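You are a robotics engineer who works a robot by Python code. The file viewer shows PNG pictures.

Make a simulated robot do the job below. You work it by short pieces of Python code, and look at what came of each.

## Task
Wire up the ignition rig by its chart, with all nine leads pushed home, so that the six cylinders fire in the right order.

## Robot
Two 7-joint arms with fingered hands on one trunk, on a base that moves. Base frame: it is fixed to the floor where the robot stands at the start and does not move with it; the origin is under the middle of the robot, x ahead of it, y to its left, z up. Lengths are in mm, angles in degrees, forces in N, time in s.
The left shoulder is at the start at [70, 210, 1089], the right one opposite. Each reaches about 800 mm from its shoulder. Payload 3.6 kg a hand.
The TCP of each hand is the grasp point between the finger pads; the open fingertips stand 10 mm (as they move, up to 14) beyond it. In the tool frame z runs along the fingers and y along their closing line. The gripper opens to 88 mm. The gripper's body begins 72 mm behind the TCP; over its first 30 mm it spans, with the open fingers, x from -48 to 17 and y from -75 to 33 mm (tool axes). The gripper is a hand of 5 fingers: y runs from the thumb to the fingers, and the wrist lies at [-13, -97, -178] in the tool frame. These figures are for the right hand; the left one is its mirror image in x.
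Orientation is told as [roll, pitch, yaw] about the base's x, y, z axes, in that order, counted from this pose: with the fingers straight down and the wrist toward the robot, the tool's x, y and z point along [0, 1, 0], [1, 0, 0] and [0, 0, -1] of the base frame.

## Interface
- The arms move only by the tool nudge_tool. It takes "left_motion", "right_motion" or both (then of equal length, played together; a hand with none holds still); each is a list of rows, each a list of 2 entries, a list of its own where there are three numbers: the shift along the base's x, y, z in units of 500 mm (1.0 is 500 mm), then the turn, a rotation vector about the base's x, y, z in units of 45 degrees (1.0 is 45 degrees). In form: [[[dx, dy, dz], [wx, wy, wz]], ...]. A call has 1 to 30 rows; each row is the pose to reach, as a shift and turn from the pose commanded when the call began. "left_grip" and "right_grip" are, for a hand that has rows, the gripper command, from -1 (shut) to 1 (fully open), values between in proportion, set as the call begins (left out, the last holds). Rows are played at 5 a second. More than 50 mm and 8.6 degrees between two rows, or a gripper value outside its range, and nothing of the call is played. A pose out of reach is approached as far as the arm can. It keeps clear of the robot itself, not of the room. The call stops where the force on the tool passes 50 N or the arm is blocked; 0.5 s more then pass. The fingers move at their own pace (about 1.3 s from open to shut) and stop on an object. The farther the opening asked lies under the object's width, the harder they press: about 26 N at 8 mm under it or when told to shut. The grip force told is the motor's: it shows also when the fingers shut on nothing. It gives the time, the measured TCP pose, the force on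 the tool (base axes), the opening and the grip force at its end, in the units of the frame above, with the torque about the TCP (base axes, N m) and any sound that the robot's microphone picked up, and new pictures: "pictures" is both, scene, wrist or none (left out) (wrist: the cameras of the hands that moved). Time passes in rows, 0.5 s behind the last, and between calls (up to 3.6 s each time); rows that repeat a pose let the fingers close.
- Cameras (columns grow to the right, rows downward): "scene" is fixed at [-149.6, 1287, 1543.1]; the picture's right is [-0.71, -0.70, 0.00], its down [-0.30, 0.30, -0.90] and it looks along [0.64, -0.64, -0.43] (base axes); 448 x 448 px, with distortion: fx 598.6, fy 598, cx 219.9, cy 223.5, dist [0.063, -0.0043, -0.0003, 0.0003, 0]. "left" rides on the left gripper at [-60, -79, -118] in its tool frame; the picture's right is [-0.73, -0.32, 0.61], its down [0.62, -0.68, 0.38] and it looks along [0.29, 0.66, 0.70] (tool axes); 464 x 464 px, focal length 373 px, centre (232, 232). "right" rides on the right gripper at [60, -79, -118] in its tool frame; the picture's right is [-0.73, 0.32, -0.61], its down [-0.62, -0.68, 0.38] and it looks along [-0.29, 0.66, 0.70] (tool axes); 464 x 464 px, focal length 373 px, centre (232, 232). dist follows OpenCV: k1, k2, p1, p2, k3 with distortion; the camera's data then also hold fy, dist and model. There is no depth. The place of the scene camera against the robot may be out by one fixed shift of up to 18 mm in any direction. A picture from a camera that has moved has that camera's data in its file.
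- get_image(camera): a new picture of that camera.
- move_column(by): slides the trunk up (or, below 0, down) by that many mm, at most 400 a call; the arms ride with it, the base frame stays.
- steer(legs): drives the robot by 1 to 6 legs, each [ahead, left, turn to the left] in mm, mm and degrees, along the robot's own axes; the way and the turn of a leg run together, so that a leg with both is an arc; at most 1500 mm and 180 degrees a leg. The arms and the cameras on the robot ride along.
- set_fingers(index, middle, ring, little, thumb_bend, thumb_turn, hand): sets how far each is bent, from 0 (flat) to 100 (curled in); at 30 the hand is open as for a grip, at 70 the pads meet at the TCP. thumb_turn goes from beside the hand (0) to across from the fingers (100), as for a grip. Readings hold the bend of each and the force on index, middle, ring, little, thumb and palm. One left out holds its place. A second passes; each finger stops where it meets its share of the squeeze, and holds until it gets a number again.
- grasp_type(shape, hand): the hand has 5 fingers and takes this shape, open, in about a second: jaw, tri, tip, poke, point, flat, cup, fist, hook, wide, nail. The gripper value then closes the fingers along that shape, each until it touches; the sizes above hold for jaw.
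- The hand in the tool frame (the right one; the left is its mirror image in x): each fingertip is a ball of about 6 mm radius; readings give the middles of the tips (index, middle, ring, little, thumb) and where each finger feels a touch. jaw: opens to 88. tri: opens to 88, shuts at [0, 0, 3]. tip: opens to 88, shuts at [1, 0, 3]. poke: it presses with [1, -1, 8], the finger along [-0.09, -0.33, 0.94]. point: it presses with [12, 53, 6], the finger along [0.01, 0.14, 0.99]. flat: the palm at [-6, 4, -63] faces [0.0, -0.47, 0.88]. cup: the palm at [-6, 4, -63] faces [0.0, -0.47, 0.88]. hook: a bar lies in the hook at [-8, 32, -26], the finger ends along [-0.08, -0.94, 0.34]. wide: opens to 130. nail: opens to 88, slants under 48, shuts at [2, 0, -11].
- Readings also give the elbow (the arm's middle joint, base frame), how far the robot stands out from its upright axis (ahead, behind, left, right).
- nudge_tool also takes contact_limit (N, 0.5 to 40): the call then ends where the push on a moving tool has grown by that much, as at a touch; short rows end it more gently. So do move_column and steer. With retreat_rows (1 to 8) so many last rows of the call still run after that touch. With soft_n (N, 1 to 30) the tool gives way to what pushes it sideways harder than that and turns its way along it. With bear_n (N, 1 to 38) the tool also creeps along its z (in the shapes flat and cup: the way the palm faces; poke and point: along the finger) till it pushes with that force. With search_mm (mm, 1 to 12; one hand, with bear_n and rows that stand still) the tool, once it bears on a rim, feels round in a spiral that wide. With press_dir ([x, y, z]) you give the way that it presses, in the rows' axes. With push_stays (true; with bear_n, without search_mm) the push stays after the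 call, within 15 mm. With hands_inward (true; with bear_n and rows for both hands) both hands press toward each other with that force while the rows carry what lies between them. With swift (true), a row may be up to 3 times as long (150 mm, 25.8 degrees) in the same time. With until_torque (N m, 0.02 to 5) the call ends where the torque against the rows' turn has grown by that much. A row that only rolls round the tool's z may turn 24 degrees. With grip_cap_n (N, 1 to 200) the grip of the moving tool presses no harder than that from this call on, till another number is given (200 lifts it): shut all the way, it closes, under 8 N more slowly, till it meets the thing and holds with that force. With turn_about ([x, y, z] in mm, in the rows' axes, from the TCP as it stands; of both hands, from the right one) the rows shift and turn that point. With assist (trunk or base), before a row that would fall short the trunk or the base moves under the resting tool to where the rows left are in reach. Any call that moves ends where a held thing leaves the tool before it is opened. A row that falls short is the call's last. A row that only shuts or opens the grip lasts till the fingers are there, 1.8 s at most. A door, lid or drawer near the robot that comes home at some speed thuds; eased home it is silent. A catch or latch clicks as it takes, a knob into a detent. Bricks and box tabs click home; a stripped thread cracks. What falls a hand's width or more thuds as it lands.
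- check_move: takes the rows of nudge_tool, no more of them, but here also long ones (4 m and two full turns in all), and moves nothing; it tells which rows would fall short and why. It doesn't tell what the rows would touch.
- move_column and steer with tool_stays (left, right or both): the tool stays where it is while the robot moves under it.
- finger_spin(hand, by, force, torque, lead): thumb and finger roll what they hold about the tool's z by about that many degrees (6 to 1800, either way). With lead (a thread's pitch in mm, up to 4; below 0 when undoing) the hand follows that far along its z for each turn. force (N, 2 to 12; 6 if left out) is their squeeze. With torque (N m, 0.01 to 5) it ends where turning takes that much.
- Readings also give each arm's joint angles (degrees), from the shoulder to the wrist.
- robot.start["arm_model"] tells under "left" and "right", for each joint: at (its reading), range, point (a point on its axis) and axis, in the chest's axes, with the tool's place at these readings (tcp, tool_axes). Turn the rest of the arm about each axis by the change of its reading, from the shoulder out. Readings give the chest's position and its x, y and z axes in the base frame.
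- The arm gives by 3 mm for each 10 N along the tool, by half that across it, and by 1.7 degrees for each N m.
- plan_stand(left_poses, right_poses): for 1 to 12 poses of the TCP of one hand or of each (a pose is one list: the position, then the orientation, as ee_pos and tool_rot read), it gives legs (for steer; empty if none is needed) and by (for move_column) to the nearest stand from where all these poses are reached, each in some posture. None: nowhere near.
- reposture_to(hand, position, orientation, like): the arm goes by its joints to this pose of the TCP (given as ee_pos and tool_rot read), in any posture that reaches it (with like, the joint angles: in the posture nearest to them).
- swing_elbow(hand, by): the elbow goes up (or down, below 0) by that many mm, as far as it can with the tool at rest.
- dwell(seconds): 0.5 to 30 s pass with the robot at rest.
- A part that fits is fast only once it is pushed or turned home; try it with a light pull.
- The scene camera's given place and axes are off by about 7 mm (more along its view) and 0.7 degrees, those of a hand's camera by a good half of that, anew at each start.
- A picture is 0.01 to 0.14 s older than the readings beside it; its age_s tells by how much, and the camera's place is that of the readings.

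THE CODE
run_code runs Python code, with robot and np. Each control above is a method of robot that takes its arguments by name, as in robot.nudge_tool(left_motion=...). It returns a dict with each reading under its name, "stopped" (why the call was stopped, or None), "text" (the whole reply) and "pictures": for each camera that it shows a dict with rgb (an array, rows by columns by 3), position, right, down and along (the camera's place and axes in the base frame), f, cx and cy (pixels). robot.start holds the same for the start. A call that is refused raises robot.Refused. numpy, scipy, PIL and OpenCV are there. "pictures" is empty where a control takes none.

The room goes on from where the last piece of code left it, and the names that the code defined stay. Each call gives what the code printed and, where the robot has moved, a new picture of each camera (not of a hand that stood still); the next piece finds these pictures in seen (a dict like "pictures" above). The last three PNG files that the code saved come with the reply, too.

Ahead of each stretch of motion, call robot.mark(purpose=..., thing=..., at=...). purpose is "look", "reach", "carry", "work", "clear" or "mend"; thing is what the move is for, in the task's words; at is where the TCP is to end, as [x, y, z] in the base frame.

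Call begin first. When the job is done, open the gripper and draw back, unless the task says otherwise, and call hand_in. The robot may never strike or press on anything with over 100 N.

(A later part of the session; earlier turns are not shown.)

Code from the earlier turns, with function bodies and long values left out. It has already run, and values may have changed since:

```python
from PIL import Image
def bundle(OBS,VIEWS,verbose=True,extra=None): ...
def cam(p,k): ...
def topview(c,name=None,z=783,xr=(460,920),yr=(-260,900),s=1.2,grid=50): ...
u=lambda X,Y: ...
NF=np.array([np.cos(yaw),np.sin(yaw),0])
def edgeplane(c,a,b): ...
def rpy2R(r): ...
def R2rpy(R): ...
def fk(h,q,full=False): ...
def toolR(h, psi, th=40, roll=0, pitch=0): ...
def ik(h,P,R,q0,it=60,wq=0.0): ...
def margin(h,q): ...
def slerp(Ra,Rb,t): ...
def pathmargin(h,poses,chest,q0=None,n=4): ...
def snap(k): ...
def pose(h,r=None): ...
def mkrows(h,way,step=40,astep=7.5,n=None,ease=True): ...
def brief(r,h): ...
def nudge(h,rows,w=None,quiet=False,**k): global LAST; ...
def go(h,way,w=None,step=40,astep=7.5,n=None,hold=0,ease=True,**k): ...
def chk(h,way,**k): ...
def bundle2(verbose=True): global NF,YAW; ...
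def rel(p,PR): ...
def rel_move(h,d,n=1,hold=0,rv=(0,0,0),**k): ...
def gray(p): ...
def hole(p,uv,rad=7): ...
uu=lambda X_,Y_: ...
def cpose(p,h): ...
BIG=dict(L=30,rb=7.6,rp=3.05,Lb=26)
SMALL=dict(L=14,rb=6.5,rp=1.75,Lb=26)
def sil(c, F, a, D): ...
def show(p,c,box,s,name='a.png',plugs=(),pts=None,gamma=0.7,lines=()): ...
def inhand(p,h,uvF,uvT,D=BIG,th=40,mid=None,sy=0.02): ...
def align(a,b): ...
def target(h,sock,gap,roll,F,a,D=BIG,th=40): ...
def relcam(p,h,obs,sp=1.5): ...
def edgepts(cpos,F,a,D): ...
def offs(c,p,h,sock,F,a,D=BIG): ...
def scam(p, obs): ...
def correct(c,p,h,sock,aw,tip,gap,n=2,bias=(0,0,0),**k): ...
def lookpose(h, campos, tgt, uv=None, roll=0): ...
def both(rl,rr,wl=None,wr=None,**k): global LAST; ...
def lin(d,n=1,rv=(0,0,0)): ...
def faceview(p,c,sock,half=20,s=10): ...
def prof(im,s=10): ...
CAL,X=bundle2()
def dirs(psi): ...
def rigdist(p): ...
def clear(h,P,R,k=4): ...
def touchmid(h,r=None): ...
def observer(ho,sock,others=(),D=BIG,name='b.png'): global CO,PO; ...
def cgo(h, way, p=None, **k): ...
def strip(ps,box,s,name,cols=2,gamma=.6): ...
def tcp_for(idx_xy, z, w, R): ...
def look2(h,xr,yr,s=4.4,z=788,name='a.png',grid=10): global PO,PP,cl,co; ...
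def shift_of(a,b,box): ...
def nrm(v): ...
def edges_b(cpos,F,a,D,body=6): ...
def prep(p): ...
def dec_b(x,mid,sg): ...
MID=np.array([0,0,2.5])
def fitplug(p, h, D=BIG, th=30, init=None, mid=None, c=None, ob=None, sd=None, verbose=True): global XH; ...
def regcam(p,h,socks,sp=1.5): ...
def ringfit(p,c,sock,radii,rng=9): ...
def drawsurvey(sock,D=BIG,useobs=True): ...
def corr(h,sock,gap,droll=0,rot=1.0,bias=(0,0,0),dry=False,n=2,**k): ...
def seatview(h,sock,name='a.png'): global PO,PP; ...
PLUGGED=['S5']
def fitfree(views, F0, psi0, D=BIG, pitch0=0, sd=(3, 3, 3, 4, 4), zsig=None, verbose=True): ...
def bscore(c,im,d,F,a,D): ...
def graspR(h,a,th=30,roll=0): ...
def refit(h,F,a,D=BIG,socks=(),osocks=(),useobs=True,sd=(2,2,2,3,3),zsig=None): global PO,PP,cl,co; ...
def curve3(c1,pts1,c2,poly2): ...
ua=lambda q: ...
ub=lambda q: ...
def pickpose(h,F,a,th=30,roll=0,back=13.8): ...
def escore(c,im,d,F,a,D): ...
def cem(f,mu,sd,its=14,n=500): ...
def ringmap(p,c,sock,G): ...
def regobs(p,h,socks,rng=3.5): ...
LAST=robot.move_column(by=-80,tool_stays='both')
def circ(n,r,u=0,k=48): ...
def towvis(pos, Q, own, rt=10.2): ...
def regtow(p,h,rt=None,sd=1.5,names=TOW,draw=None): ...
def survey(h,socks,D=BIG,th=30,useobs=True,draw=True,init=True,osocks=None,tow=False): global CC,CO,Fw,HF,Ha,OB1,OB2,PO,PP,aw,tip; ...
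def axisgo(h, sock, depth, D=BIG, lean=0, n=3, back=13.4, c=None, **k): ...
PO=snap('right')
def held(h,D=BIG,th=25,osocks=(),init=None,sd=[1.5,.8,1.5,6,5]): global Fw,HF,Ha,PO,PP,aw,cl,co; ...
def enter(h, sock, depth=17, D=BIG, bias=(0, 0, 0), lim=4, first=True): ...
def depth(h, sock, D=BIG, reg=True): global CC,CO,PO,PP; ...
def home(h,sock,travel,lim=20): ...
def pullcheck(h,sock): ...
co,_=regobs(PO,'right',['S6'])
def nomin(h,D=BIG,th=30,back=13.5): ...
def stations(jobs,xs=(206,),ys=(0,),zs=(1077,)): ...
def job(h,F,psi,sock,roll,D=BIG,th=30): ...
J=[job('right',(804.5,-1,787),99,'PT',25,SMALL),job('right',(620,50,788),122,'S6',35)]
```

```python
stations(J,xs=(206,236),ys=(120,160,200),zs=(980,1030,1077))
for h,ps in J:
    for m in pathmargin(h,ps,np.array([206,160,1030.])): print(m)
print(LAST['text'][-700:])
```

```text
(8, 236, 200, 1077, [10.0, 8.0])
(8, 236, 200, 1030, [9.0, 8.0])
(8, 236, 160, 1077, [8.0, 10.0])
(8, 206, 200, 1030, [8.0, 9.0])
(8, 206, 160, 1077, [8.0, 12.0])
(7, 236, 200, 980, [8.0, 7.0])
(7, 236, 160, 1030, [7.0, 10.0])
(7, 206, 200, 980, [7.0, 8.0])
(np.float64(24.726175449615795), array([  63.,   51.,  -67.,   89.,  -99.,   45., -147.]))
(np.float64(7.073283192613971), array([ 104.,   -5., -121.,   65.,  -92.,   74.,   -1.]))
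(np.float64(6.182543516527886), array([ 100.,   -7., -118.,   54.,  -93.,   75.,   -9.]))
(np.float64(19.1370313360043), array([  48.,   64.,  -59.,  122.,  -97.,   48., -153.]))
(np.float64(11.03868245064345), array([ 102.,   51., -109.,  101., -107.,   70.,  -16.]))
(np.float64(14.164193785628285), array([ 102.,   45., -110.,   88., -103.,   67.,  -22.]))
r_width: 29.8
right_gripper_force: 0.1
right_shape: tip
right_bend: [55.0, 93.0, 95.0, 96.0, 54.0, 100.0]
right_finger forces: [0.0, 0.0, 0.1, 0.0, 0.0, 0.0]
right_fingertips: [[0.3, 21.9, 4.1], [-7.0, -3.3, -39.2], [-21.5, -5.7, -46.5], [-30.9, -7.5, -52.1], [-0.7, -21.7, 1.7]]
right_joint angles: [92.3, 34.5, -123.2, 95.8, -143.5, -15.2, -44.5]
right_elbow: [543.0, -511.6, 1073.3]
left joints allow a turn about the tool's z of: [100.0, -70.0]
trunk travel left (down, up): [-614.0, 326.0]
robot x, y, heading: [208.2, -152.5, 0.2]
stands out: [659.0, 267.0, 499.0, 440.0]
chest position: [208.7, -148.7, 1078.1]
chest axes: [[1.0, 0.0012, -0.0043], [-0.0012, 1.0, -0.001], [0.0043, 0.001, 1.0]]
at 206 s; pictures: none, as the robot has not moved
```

```python
Pr,Rr=pose('right');G1=np.array([804.5,-1,787.1]);aG=dirs(99)[0]
Pk,Rk=pickpose('right',G1,aG,30);Pw=np.array([760,-70,880.])
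def basepath(h,P,R,c0,c1,q,n=6):
    o=[]
    for t in np.linspace(0,1,n):
        q,e=ik(h,P-(np.array(c0)*(1-t)+np.array(c1)*t),R,q,wq=.3);o.append(round(margin(h,q)) if e<.015 else -1)
    return o,q.round()
for t in(0,.3,.5,.7,1):
    Rw=slerp(Rr,Rk,t);m=pathmargin('right',[(Pr,Rr),(Pw,Rw)],np.array([208,-150,1078.]),LAST['right_joint angles'])[-1]
    print(t,m,basepath('right',Pw,Rw,[208,-150,1078.],[208,175,1078.],m[1]))
Po,Ro=lookpose('left',np.array([690,470,975.]),[830,170,815]);print(Po.round(),R2rpy(Ro),clear('left',Po,Ro))
Pl,Rl=pose('left');print(pathmargin('left',[(Pl,Rl),(Pl-Rl[:,2]*50,Rl),(Po-[0,325,-25],Ro)],np.array([208,-150,1078.]),LAST['left_joint angles']))
```

```text
0 (np.float64(15.52025191863575), array([  99.,   19., -131.,   82., -130.,  -22.,  -44.])) ([16, 12, 9, 7, 6, 3], array([ 101.,   50., -140.,   68., -161.,  -60.,  -28.]))
0.3 (np.float64(11.810340473126956), array([ 107.,   16., -135.,   88., -123.,  -11.,  -52.])) ([12, 7, 3, 0, 0, -1], array([ 110.,   51., -147.,   77., -164.,  -48.,  -34.]))
0.5 (np.float64(11.272449185227515), array([ 110.,   15., -136.,   91., -110.,   -3.,  -67.])) ([11, 5, 0, 0, -1, -1], array([ 112.,   53., -147.,   81., -164.,  -40.,  -40.]))
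0.7 (np.float64(47.079643464005), array([  85.,   26.,  -96.,   93., -112.,   34.,  -97.])) ([45, 45, 44, 36, 22, 10], array([  54.,   62.,  -53.,   90.,  -74.,   53., -162.]))
1 (np.float64(34.96115879593211), array([  88.,   23.,  -96.,   96., -124.,   46.,  -91.])) ([35, 36, 38, 38, 35, 19], array([  72.,   67.,  -76.,   99.,  -85.,   43., -153.]))
[733. 370. 866.] [-71.58051286  12.62738678  -8.264782  ] [(50, 'k4', 'table'), (52, 'pip4', 'table'), (61, 'pip3', 'table'), (63, 'k3', 'table')]
[(np.float64(19.622797069051963), array([ 78.,  50., -86.,  86.,  69., -61., 150.])), (np.float64(15.780874204536417), array([ 78.,  58., -81.,  93.,  71., -65., 148.])), (np.float64(30.591528811448626), array([ 31.,  57., -31.,  94., 117., -50.,  29.]))]
at 206 s; pictures: none, as the robot has not moved
```

```python
for cz in(905,930):
  for roll in(-40,-20,0,20):
    Po,Ro=lookpose('left',np.array([690,520,cz*1.]),[845,190,818],roll=roll)
    print(cz,roll,Po.round(),np.round(R2rpy(Ro)),clear('left',Po,Ro,2),pathmargin('left',[(Pl,Rl),(Pl-Rl[:,2]*50,Rl),(Po-[0,325,-35],Ro)],np.array([208,-150,1078.]),LAST['left_joint angles'])[-1])
```

```text
905 -40 [715. 384. 836.] [-106.   38.   -9.] [(-13, 'k4', 'table'), (-5, 'k3', 'table')] (np.float64(27.911085703175736), array([  9.,  46., -10.,  96., 118., -53.,  56.]))
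905 -20 [727. 393. 826.] [-93.  22.  -8.] [(-14, 'k4', 'table'), (-5, 'pip4', 'table')] (np.float64(22.580001171147636), array([ 14.,  43., -10.,  88., 118., -58.,  33.]))
905 0 [742. 401. 822.] [-82.   6. -10.] [(-2, 'k4', 'table'), (1, 'pip4', 'table')] (np.float64(18.398595040643734), array([ 21.,  42., -12.,  80., 119., -63.,  11.]))
905 20 [758. 408. 824.] [-70. -10. -15.] [(18, 'pip4', 'table'), (20, 'k4', 'table')] (np.float64(15.120278459886364), array([ 27.,  41., -15.,  74., 121., -66., -10.]))
930 -40 [713. 389. 852.] [-102.   40.   -7.] [(6, 'k4', 'table'), (15, 'k3', 'table')] (np.float64(31.162717032635), array([ 11.,  54., -14.,  99., 119., -50.,  60.]))
930 -20 [725. 397. 843.] [-90.  24.  -6.] [(6, 'k4', 'table'), (14, 'pip4', 'table')] (np.float64(24.96749014264182), array([ 16.,  49., -13.,  91., 119., -56.,  38.]))
930 0 [740. 406. 839.] [-79.   8.  -9.] [(17, 'k4', 'table'), (20, 'pip4', 'table')] (np.float64(20.21615375415621), array([ 22.,  47., -15.,  84., 119., -61.,  16.]))
930 20 [756. 413. 841.] [-67.  -7. -15.] [(36, 'pip4', 'table'), (39, 'k4', 'table')] (np.float64(16.625347414406974), array([ 29.,  46., -18.,  77., 120., -64.,  -5.]))
at 206 s; pictures: none, as the robot has not moved
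```

```python
def release(h,w=26):
    f=np.array(LAST[h+'_wrist_force'])@NF
    rel_move(h,NF*np.clip(f*.35,0,2),n=1,hold=2,w=w,quiet=True)
robot.mark(purpose='clear',thing='plug in socket 4',at=[740,90,920])
release('left',24)
Pl,Rl=pose('left');PoL,RoL=lookpose('left',np.array([690,520,935.]),[845,190,818],roll=20)
wl=[(Pl-Rl[:,2]*40-NF*6,Rl),(np.array([770,115,912.]),slerp(Rl,RoL,.4)),(np.array([740,90,925.]),RoL)]
Pw=np.array([790,-40,868.]);wr=[(np.array([740,-90,875.]),slerp(Rr,Rk,.5)),(Pw,Rk)]
print(clear('right',Pw,Rk));chk('left',wl);chk('right',wr)
rl=mkrows('left',wl);rr=mkrows('right',wr);n=max(len(rl),len(rr))
robot.mark(purpose='reach',thing='green lead, plug for POINTS',at=Pw.tolist())
both(mkrows('left',wl,n=n),mkrows('right',wr,n=n),wl=26,wr=24)
PP=snap('right');Image.fromarray(np.asarray(PP['rgb']).astype(np.uint8)).resize((928,928),Image.BICUBIC).save('a.png')
```

```text
[(19, 'k4', 'bankR'), (21, 'k3', 'bankR'), (24, 'k1', 'v12'), (26, 'pip2', 'bankR')]
every row is in reach
left fingertips at the last pose, as now bent (base frame): [[756.0, 83.0, 927.0], [746.0, 130.0, 935.0], [748.0, 142.0, 924.0], [750.0, 151.0, 918.0], [721.0, 94.0, 922.0]]
every row is in reach
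right fingertips at the last pose, as now bent (base frame): [[809.0, -34.0, 863.0], [790.0, -65.0, 897.0], [790.0, -81.0, 897.0], [790.0, -92.0, 896.0], [767.0, -42.0, 865.0]]
stop: None | t 212.9 pos [740.1, 90.5, 924.9] rot [-66.6, -7.1, -15.9] F [0.3, -0.4, -0.5] T [-0.01, 0.02, 0.01] w 28.2 gf 0.0
  J [54.8, 67.1, -61.6, 86.1, 153.5, -48.7, -15.1] tips [-0.2, 19.5, 3.3] [0.0, -19.7, 2.4] ff [0.0, 0.1, 0.0, 0.0, 0.1, 0.0]
  > left joints allow a turn about the tool's z of: [40.0, -100.0]
  > right joints allow a turn about the tool's z of: [90.0, -100.0]
stop: None | t 212.9 pos [789.1, -38.5, 868.5] rot [29.9, 0.4, 9.0] F [-0.6, 0.6, 0.0] T [-0.03, 0.04, 0.02] w 25.8 gf 0.1
  J [117.1, -2.6, -143.1, 84.0, -120.0, 8.9, -52.4] tips [1.7, 17.8, 3.5] [0.1, -18.2, 2.3] ff [0.0, 0.0, 0.0, 0.0, 0.1, 0.1]
  > left joints allow a turn about the tool's z of: [40.0, -100.0]
  > right joints allow a turn about the tool's z of: [90.0, -100.0]
at 213 s; pictures: scene, right, left, a.png
```

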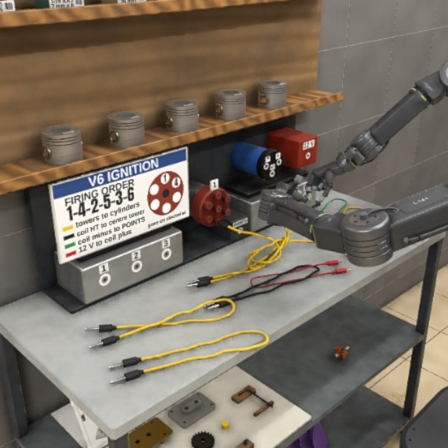

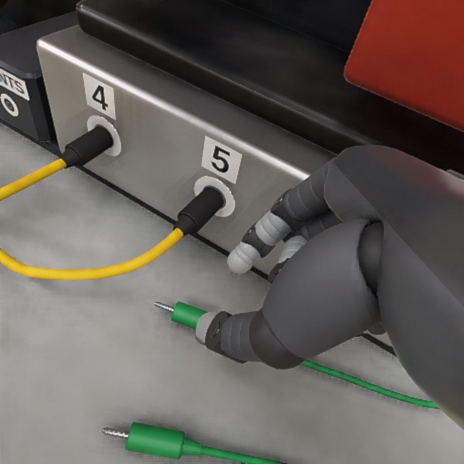

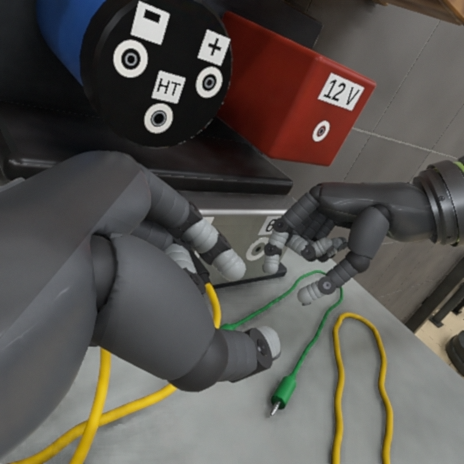

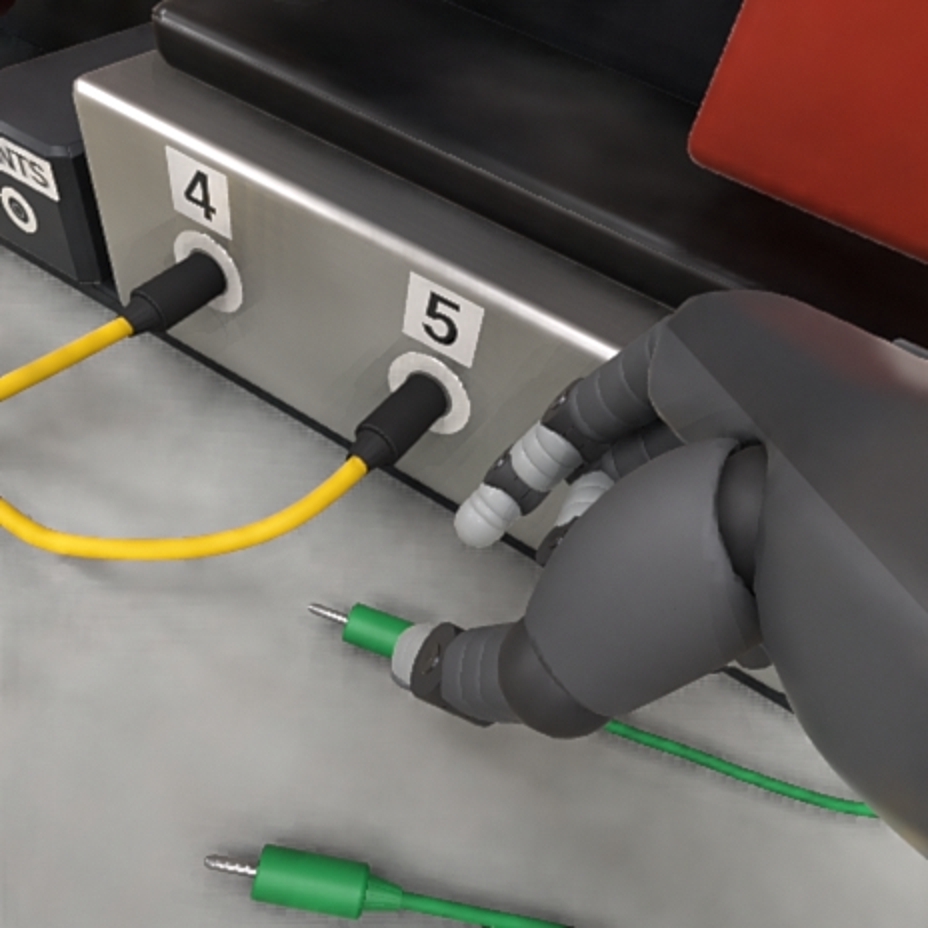

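```python
PO=snap('left');cr=cam(PP,'right');cl=cam(PO,'left');print(LAST['right_elbow'])
topview(cr,'a.png',z=787.1,xr=(715,825),yr=(-70,25),s=9,grid=10)
robot.mark(purpose='reach',thing='green lead, plug for POINTS',at=Pw.tolist())
LAST=robot.steer(legs=[[0,325,0]],tool_stays='right');brief(LAST,'right');brief(LAST,'left');print(LAST['robot x, y, heading'],LAST['chest position'],LAST['right_elbow'])
```

```text
[554.1, -328.2, 1197.7]
stop: None | t 216.4 pos [788.4, -35.5, 866.2] rot [29.9, 0.4, 9.0] F [0.3, 0.3, -0.7] T [-0.03, -0.03, 0.03] w 25.8 gf 0.0
  J [119.4, 21.0, -146.0, 96.7, -129.7, 5.2, -60.6] tips [1.7, 17.8, 3.5] [0.1, -18.2, 2.3] ff [0.0, 0.1, 0.1, 0.0, 0.0, 0.1]
  > cut short: leg 1
stop: None | t 216.4 pos [740.0, 239.1, 924.4] rot [-66.7, -7.0, -15.8] F [0.0, 0.1, -0.3] T [0.01, 0.0, 0.01] w 28.2 gf 0.1
  J [54.8, 67.1, -61.6, 86.0, 153.5, -48.8, -15.2] tips [-0.2, 19.5, 3.3] [0.0, -19.7, 2.4] ff [0.0, 0.0, 0.0, 0.0, 0.0, 0.1]
  > cut short: leg 1
[201.4, 0.4, 0.3] [206.5, -0.0, 1078.5] [540.8, -307.1, 1201.8]
at 216 s; pictures: scene, left, a.png
```

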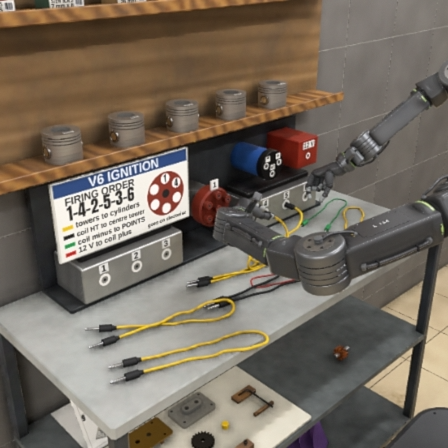

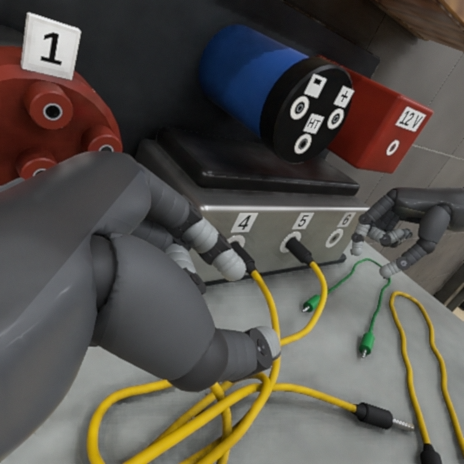

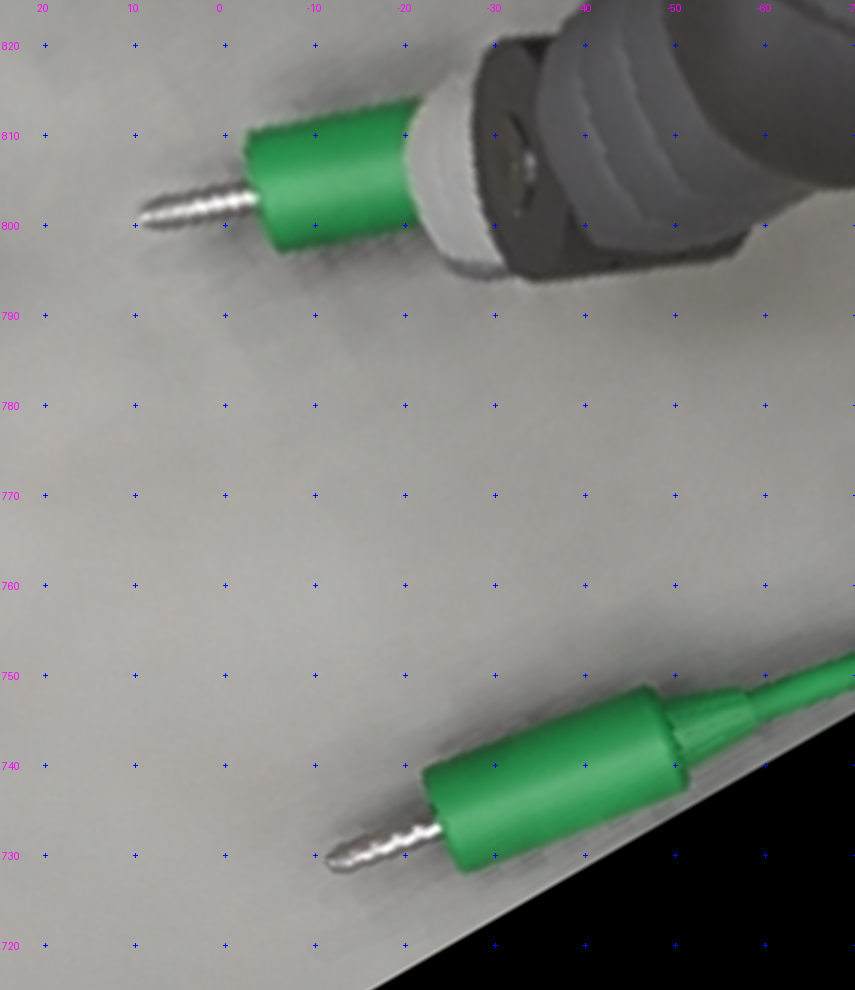

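```python
SMALL.update(rb=6.25,rp=1.7,L=14)
G1=np.array([803.8,-4,786.9]);aG=dirs(101)[0]
Pk,Rk=pickpose('right',G1,aG,30);print(Pk.round(1),clear('right',Pk,Rk))
chk('right',[(Pk+[-4,-6,45],Rk),(Pk+[0,0,18],Rk),(Pk,Rk)])
r=robot.check_move(right_motion=mkrows('right',[(Pk+[-4,-6,45],Rk),(Pk+[0,0,18],Rk),(Pk,Rk)]))
if 'every row' in r['text'] and clear('right',Pk,Rk)[0][0]>-1:
    robot.mark(purpose='reach',thing='green lead, plug for POINTS',at=Pk.round().tolist())
    cgo('right',[(Pk+[-4,-6,45],Rk),(Pk+[0,0,18],Rk)],w=21,step=25,contact_limit=None) if False else cgo('right',[(Pk+[-4,-6,45],Rk),(Pk+[0,0,18],Rk)],w=21,step=25)
    G1,aG=refit('right',G1,aG,SMALL,useobs=False,zsig=.3)
```

```text
[806.7 -18.8 791.6] [(-1, 'k3', 'bankR'), (0, 'k4', 'bankR'), (5, 'k1', 'bankR'), (9, 'pip2', 'bankR')]
every row is in reach
right fingertips at the last pose, as now bent (base frame): [[825.0, -14.0, 790.0], [810.0, -46.0, 823.0], [810.0, -62.0, 822.0], [811.0, -73.0, 822.0], [790.0, -22.0, 791.0]]
at 216 s; pictures: scene
```

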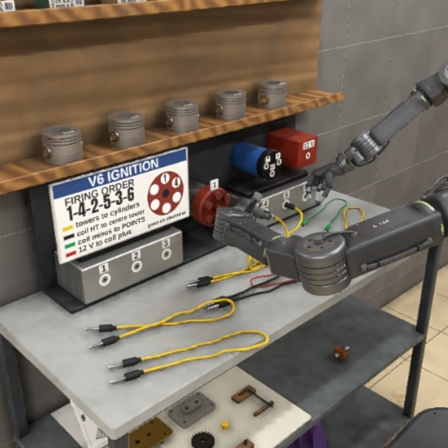

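```python
Rk=toolR('right',90,30,0);Pk=G1-aG*13.8-Rk@MID;Pk[2]=791;print(Pk.round(1),clear('right',Pk,Rk))
robot.mark(purpose='reach',thing='green lead, plug for POINTS',at=Pk.round().tolist())
cgo('right',[(Pk+[-6,-6,45],Rk),(Pk+[-1,0,18],Rk)],w=21,step=25)
G1,aG=refit('right',G1,aG,SMALL,useobs=False,zsig=.3)
```

```text
[806.4 -18.8 791. ] [(7, 'k3', 'bankR'), (8, 'k1', 'bankR'), (11, 'k4', 'bankR'), (12, 'pip2', 'bankR')]
stop: None | t 218.5 pos [806.3, -19.1, 808.6] rot [30.3, -0.1, 0.1] F [0.4, -0.2, 0.8] T [-0.01, 0.02, 0.0] w 20.0 gf 0.0
  J [99.6, 25.9, -126.3, 92.1, -135.8, 24.1, -64.5] tips [-0.2, 15.0, 4.3] [-0.4, -16.5, 1.6] ff [0.0, 0.0, 0.1, 0.0, 0.0, 0.0]
  > right joints allow a turn about the tool's z of: [100.0, -110.0]
plug at [803.8  -2.6 786.9 101.3  -0.1] score 105.3
body centre in tool [-9.2  0.5 21.3] axis [ 0.85 -0.19  0.5 ]
at 219 s; pictures: scene, right, a.png
```

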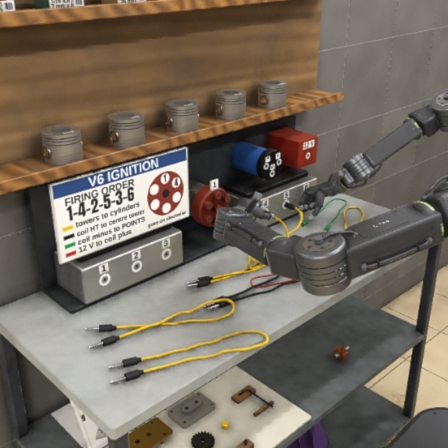

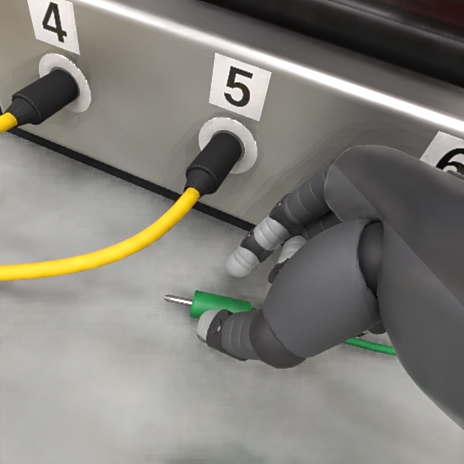

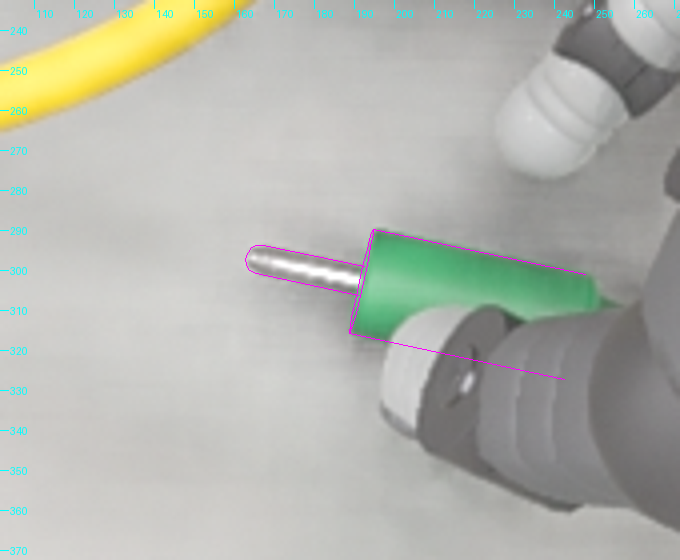

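```python
Pk=G1-aG*14.2-Rk@MID;Pk[2]=789.0
cgo('right',[(Pk+[0,0,5],Rk),(Pk,Rk)],p=PP,step=5,contact_limit=2.5)
P,R=cpose(snap('right'),'right');print('at',P.round(1))
```

```text
stop: stopped in row 6 (right hand): the force on the tool changed by as much as was asked; the commanded pose now lies on the row's line, as far along as the tool got | t 220.6 pos [807.3, -18.8, 790.6] rot [29.9, 0.1, -0.4] F [0.9, 1.1, -0.5] T [0.02, 0.01, -0.02] w 20.4 gf 0.1
  J [95.4, 26.2, -123.0, 90.2, -135.6, 25.8, -67.9] tips [-0.2, 15.0, 4.3] [-0.4, -16.5, 1.6] ff [0.0, 0.0, 0.1, 0.0, 0.0, 0.0]
  > right joints allow a turn about the tool's z of: [100.0, -100.0]
  > stopped in row 6 (right hand): the force on the tool changed by as much as was asked; the commanded pose now lies on the row's line, as far along as the tool got
at [807.9 -19.7 791.7]
at 221 s; pictures: scene, right
```

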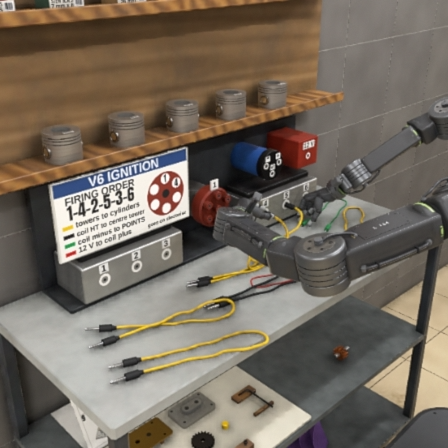

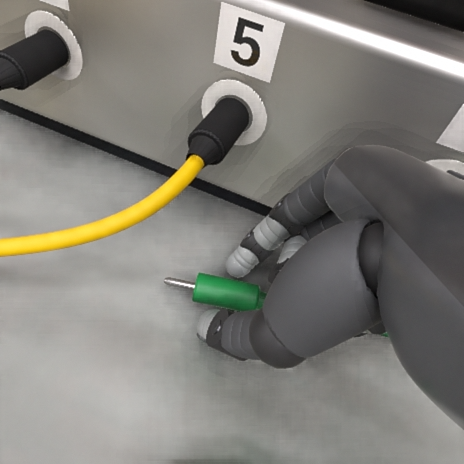

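```python
rel_move('right',[-0.8,0.5,-1.2],n=1,hold=3,w=0,grip_cap_n=10)
PP=snap('right');HF,Ha=fitplug(PP,'right',SMALL,th=30,init=[14,0,1,30,-5],sd=[1.5,.8,1.5,4,5])
P,R=cpose(PP,'right');show(PP,cam(PP,'right'),(130,220,300,360),5,'a.png',plugs=[(P+R@HF,R@Ha,SMALL)])
```

```text
stop: None | t 221.9 pos [806.3, -18.9, 789.3] rot [29.9, 0.2, -0.4] F [-1.7, -0.4, 3.0] T [0.02, 0.05, 0.02] w 7.0 gf 10.3
  J [95.2, 26.3, -122.9, 90.3, -135.9, 25.9, -67.8] tips [2.8, 8.1, 4.1] [1.6, -12.4, 2.2] ff [9.1, 0.1, 0.0, 0.0, 11.9, 0.0]
  > right_touch: [[1.7, 5.2, 2.4], -, -, -, [1.4, -8.9, 3.9]]
  > right joints allow a turn about the tool's z of: [100.0, -100.0]
plug fit [behind,dy,dn,tilt,yaw] [16.  -1.3  3.6 38.7 -5.2] score 80.6
at 222 s; pictures: scene, right, a.png
```

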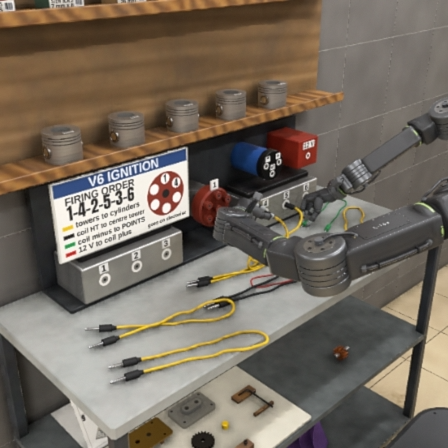

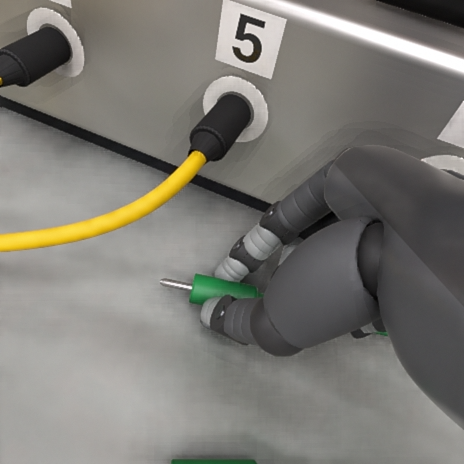

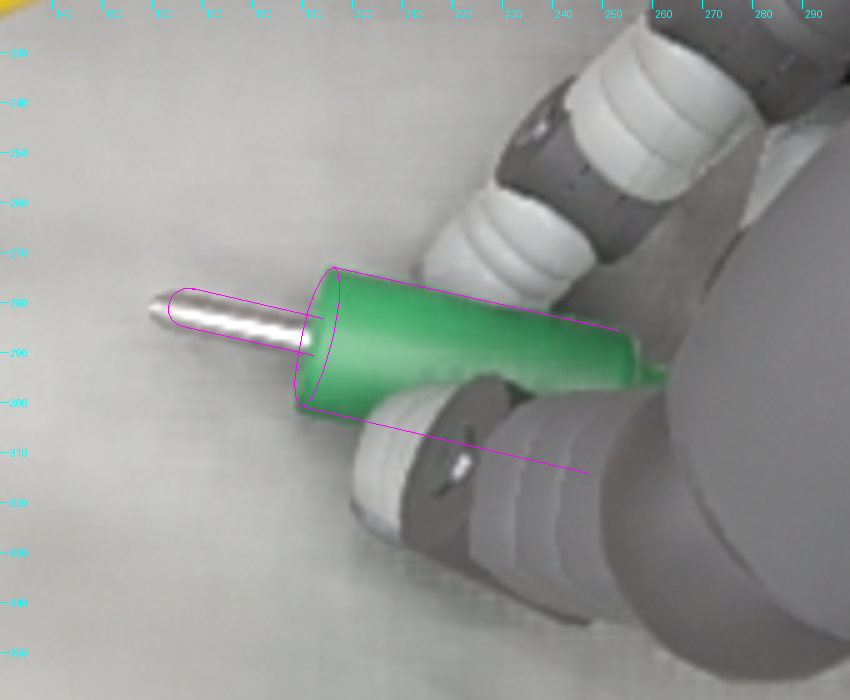

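```python
robot.mark(purpose='carry',thing='green lead, plug to POINTS',at=[828,200,820])
P,R=pose('right')
go('right',[(P+[-2,-2,10],R),(P+[-22,-18,35],R),(P+[-45,-10,75],toolR('right',80,30))],step=22)
if min(LAST['right_finger forces'][0],LAST['right_finger forces'][4])>5:
    LAST=robot.steer(legs=[[0,175,0]]);brief(LAST,'right');print(LAST['robot x, y, heading'],LAST['chest position'],LAST['left_ee_pos'])
PP=snap('right');PO=snap('left')
def pair(name='b.png',ps=None):
    W=Image.new('RGB',(1400,700))
    for i,p in enumerate(ps or (PP,PO)): W.paste(Image.fromarray(np.asarray(p['rgb']).astype(np.uint8)).resize((700,700),Image.BICUBIC),(700*i,0))
    W.save(name)
pair()
```

```text
stop: None | t 223.7 pos [762.4, -30.6, 865.5] rot [29.8, -0.2, -9.8] F [-0.1, -0.1, -0.1] T [0.03, -0.03, 0.02] w 5.2 gf 4.9
  J [103.7, 33.7, -118.0, 110.0, -136.3, 45.3, -57.4] tips [0.7, 9.5, 3.7] [1.9, -11.4, 1.4] ff [4.7, 0.1, 0.1, 0.1, 4.6, 0.0]
  > right_touch: [[-0.4, 4.9, 4.9], -, -, -, [0.4, -7.3, 2.8]]
  > right joints allow a turn about the tool's z of: [120.0, -150.0]
at 224 s; pictures: scene, right, b.png
```

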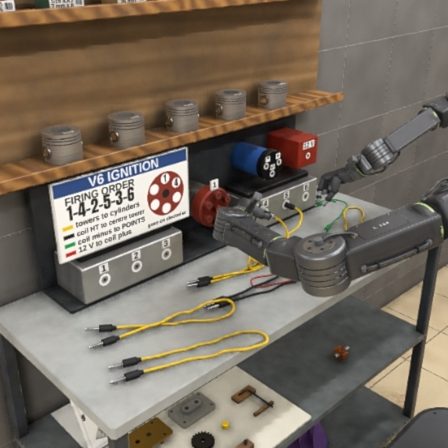

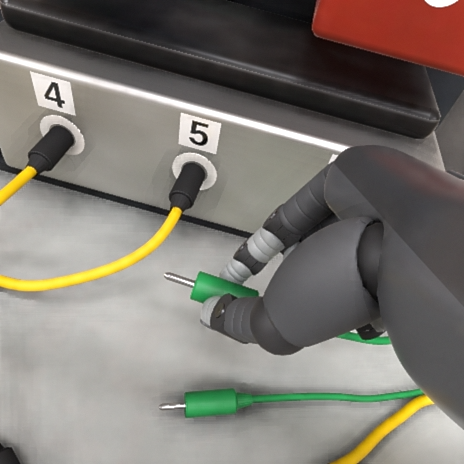

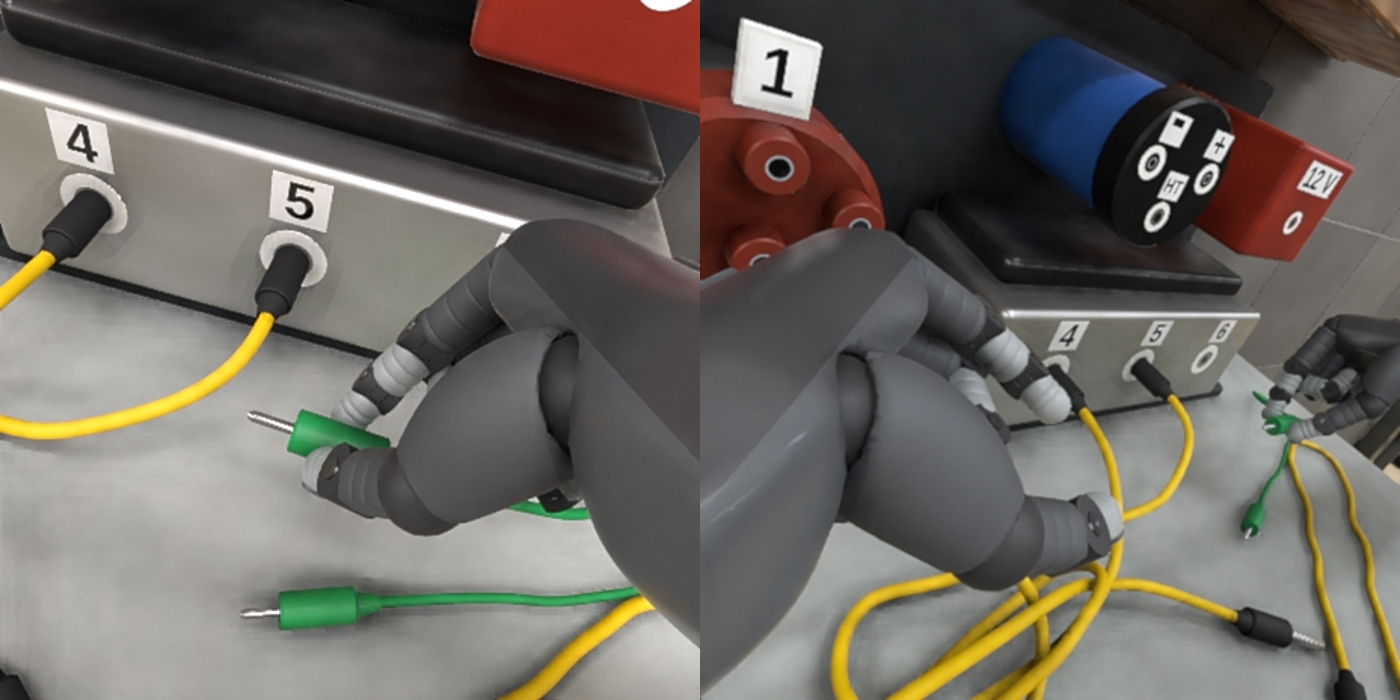

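```python
LAST=robot.steer(legs=[[5,178,0]]);brief(LAST,'right');print(LAST['robot x, y, heading'],LAST['chest position'],LAST['left_ee_pos'])
held('right',SMALL,th=30,init=[15,0,1,30,0]);pair()
```

```text
stop: None | t 225.6 pos [767.4, 152.3, 864.9] rot [29.7, -0.4, -9.7] F [-0.2, 0.1, -0.2] T [0.0, -0.02, -0.01] w 5.3 gf 4.8
  J [103.6, 33.8, -118.0, 110.2, -136.8, 45.4, -57.3] tips [0.7, 9.5, 3.7] [1.9, -11.4, 1.4] ff [4.8, 0.0, 0.1, 0.0, 4.8, 0.0]
  > right_touch: [[-0.2, 4.9, 3.9], -, -, -, [0.4, -7.4, 4.0]]
[206.0, 180.6, -0.0] [211.8, 181.9, 1074.9] [744.8, 422.2, 925.3]
plug fit [behind,dy,dn,tilt,yaw] [14.1 -3.3  0.7 30.1 -4.3] score 156.0
at 226 s; pictures: scene, right, left, a.png, b.png
```

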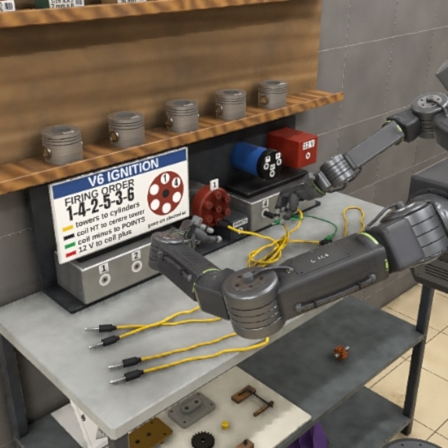

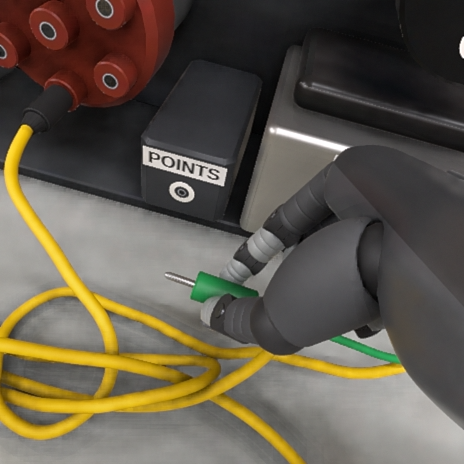

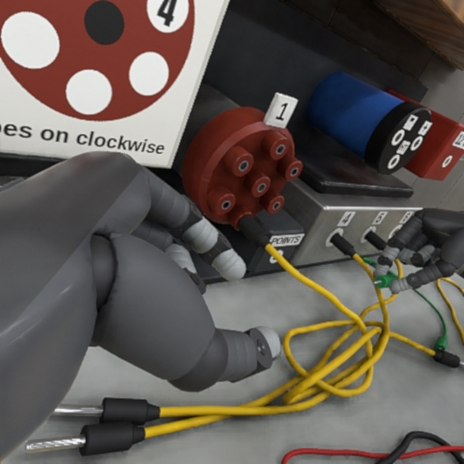

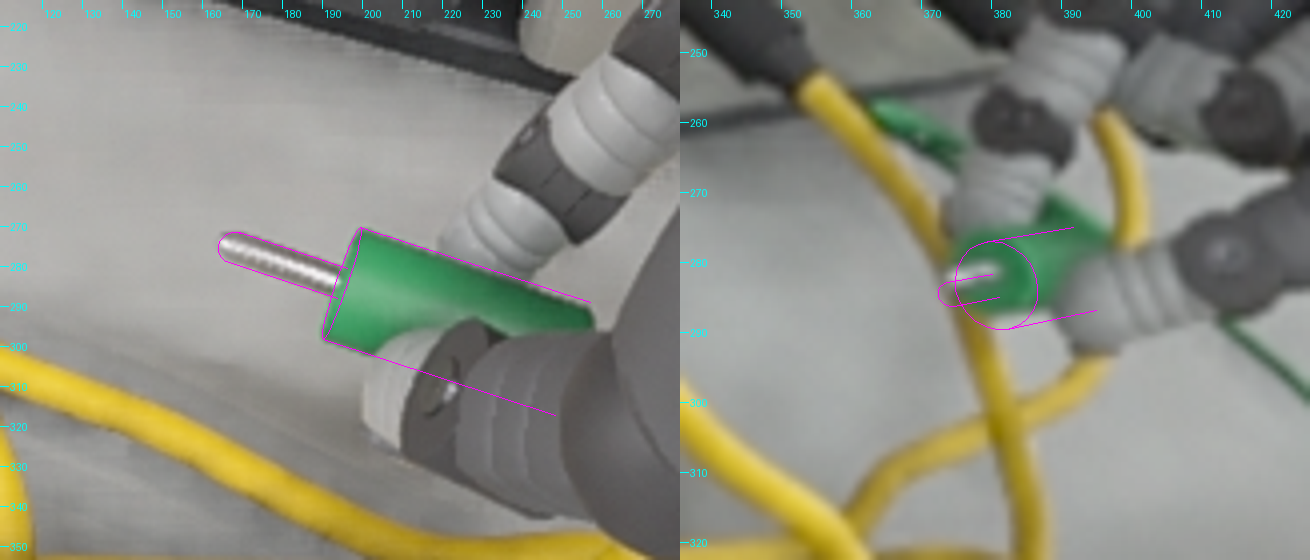

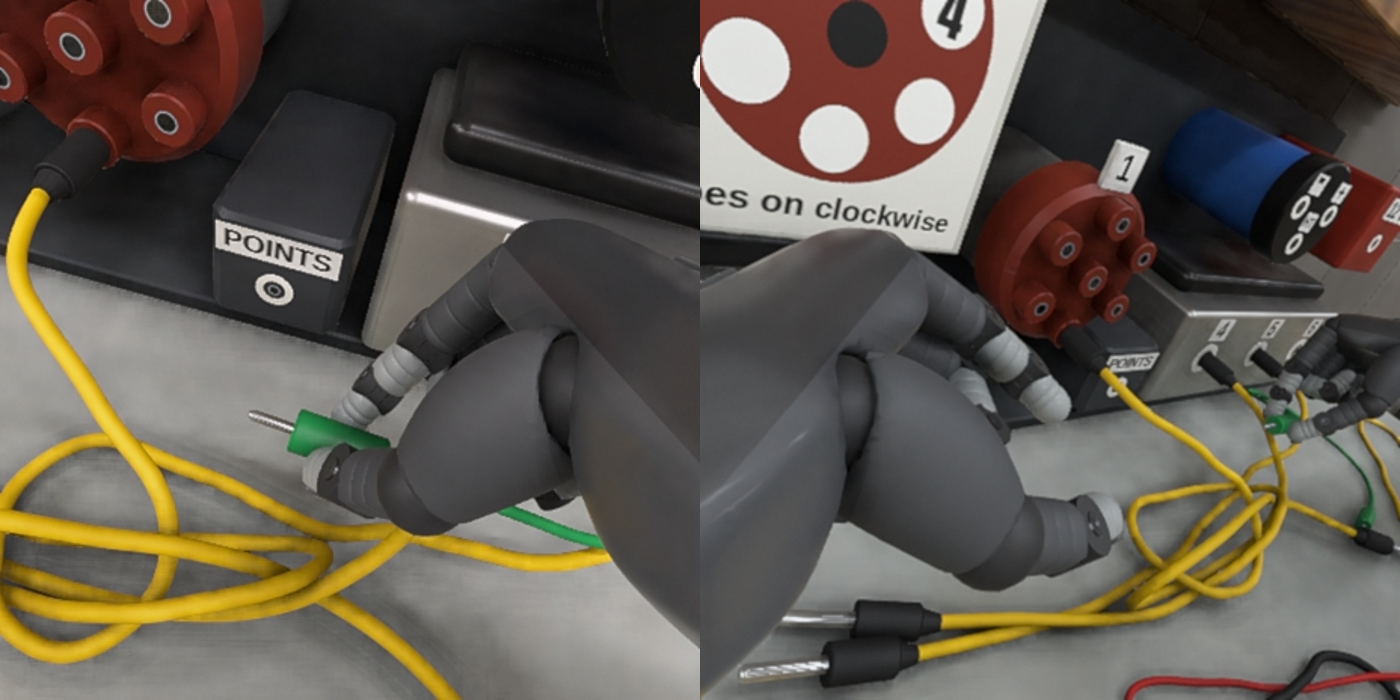

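```python
XH=np.array([14.3,-1.5,1.5,30,-3]);F_,a_=dec_b(XH[None],MID,1);HF,Ha=F_[0],a_[0]
P,R=pose('right');Pt,Rt=target('right','PT',12,35,HF,Ha,SMALL,30);print(Pt.round(),clear('right',Pt+NF*28,Rt))
way=[(np.array([790,185,858.]),slerp(R,Rt,.55)),(Pt-NF*10+[0,0,12],slerp(R,Rt,.93)),(Pt,Rt)]
chk('right',way);rr=mkrows('right',way,step=30,astep=7);rl=mkrows('left',[(PoL,RoL)],n=len(rr))
both(rl,rr)
survey('right',['PT'],SMALL,th=30,osocks=['PT']);pair()
```

```text
[826. 197. 819.] [(16, 'pip1', 'bankR'), (22, 'th2', 'pts'), (24, 'k1', 'plugS4'), (25, 'k1', 'bankR')]
every row is in reach
right fingertips at the last pose, as now bent (base frame): [[828.0, 191.0, 812.0], [795.0, 179.0, 852.0], [780.0, 183.0, 852.0], [771.0, 186.0, 852.0], [829.0, 206.0, 824.0]]
stop: None | t 229.2 pos [756.2, 411.2, 845.9] rot [-66.9, -6.9, -15.4] F [-0.4, -0.1, 0.0] T [0.01, 0.02, -0.03] w 28.2 gf 0.1
  J [39.2, 56.3, -46.7, 76.9, 143.9, -51.9, -19.1] tips [-0.2, 19.5, 3.3] [0.0, -19.7, 2.4] ff [0.0, 0.0, 0.0, 0.1, 0.1, 0.1]
  > right_touch: [[0.8, 4.8, 4.7], -, -, -, [1.3, -7.4, 2.4]]
  > left joints allow a turn about the tool's z of: [40.0, -110.0]
  > right joints allow a turn about the tool's z of: [300.0, -80.0]
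stop: None | t 229.2 pos [825.2, 197.5, 819.3] rot [28.2, 34.9, -96.2] F [0.8, -1.2, -0.3] T [-0.03, -0.01, 0.03] w 5.2 gf 4.5
  J [93.2, 7.6, -109.6, 75.3, -105.9, 72.0, 6.4] tips [1.2, 8.2, 4.4] [0.0, -13.1, 3.0] ff [5.2, 0.0, 0.0, 0.0, 5.2, 0.1]
  > right_touch: [[0.8, 4.8, 4.7], -, -, -, [1.3, -7.4, 2.4]]
  > left joints allow a turn about the tool's z of: [40.0, -110.0]
  > right joints allow a turn about the tool's z of: [300.0, -80.0]
right PT [-2.2 -0.6] 2.16; cam shift [-0.9 -0.  -0.3] [-0.    0.02  0.  ] res 0.1
left joint shift [ 2.25 -0.5 ] {'PT': np.float64(2.1)}
plug fit [behind,dy,dn,tilt,yaw] [15.1 -1.7  3.9 39.2 -8.8] score 81.4
tip rel socket: in -13.3 left 6.0 up -4.8 | axis yaw 9.6 pitch -3.8
plug fit [behind,dy,dn,tilt,yaw] [14.3 -3.3  1.8 38.3 -8.8] score 148.0
tip rel socket: in -13.6 left 5.8 up -1.7 | axis yaw 9.1 pitch -3.0
at 229 s; pictures: scene, right, left, a.png, b.png
```

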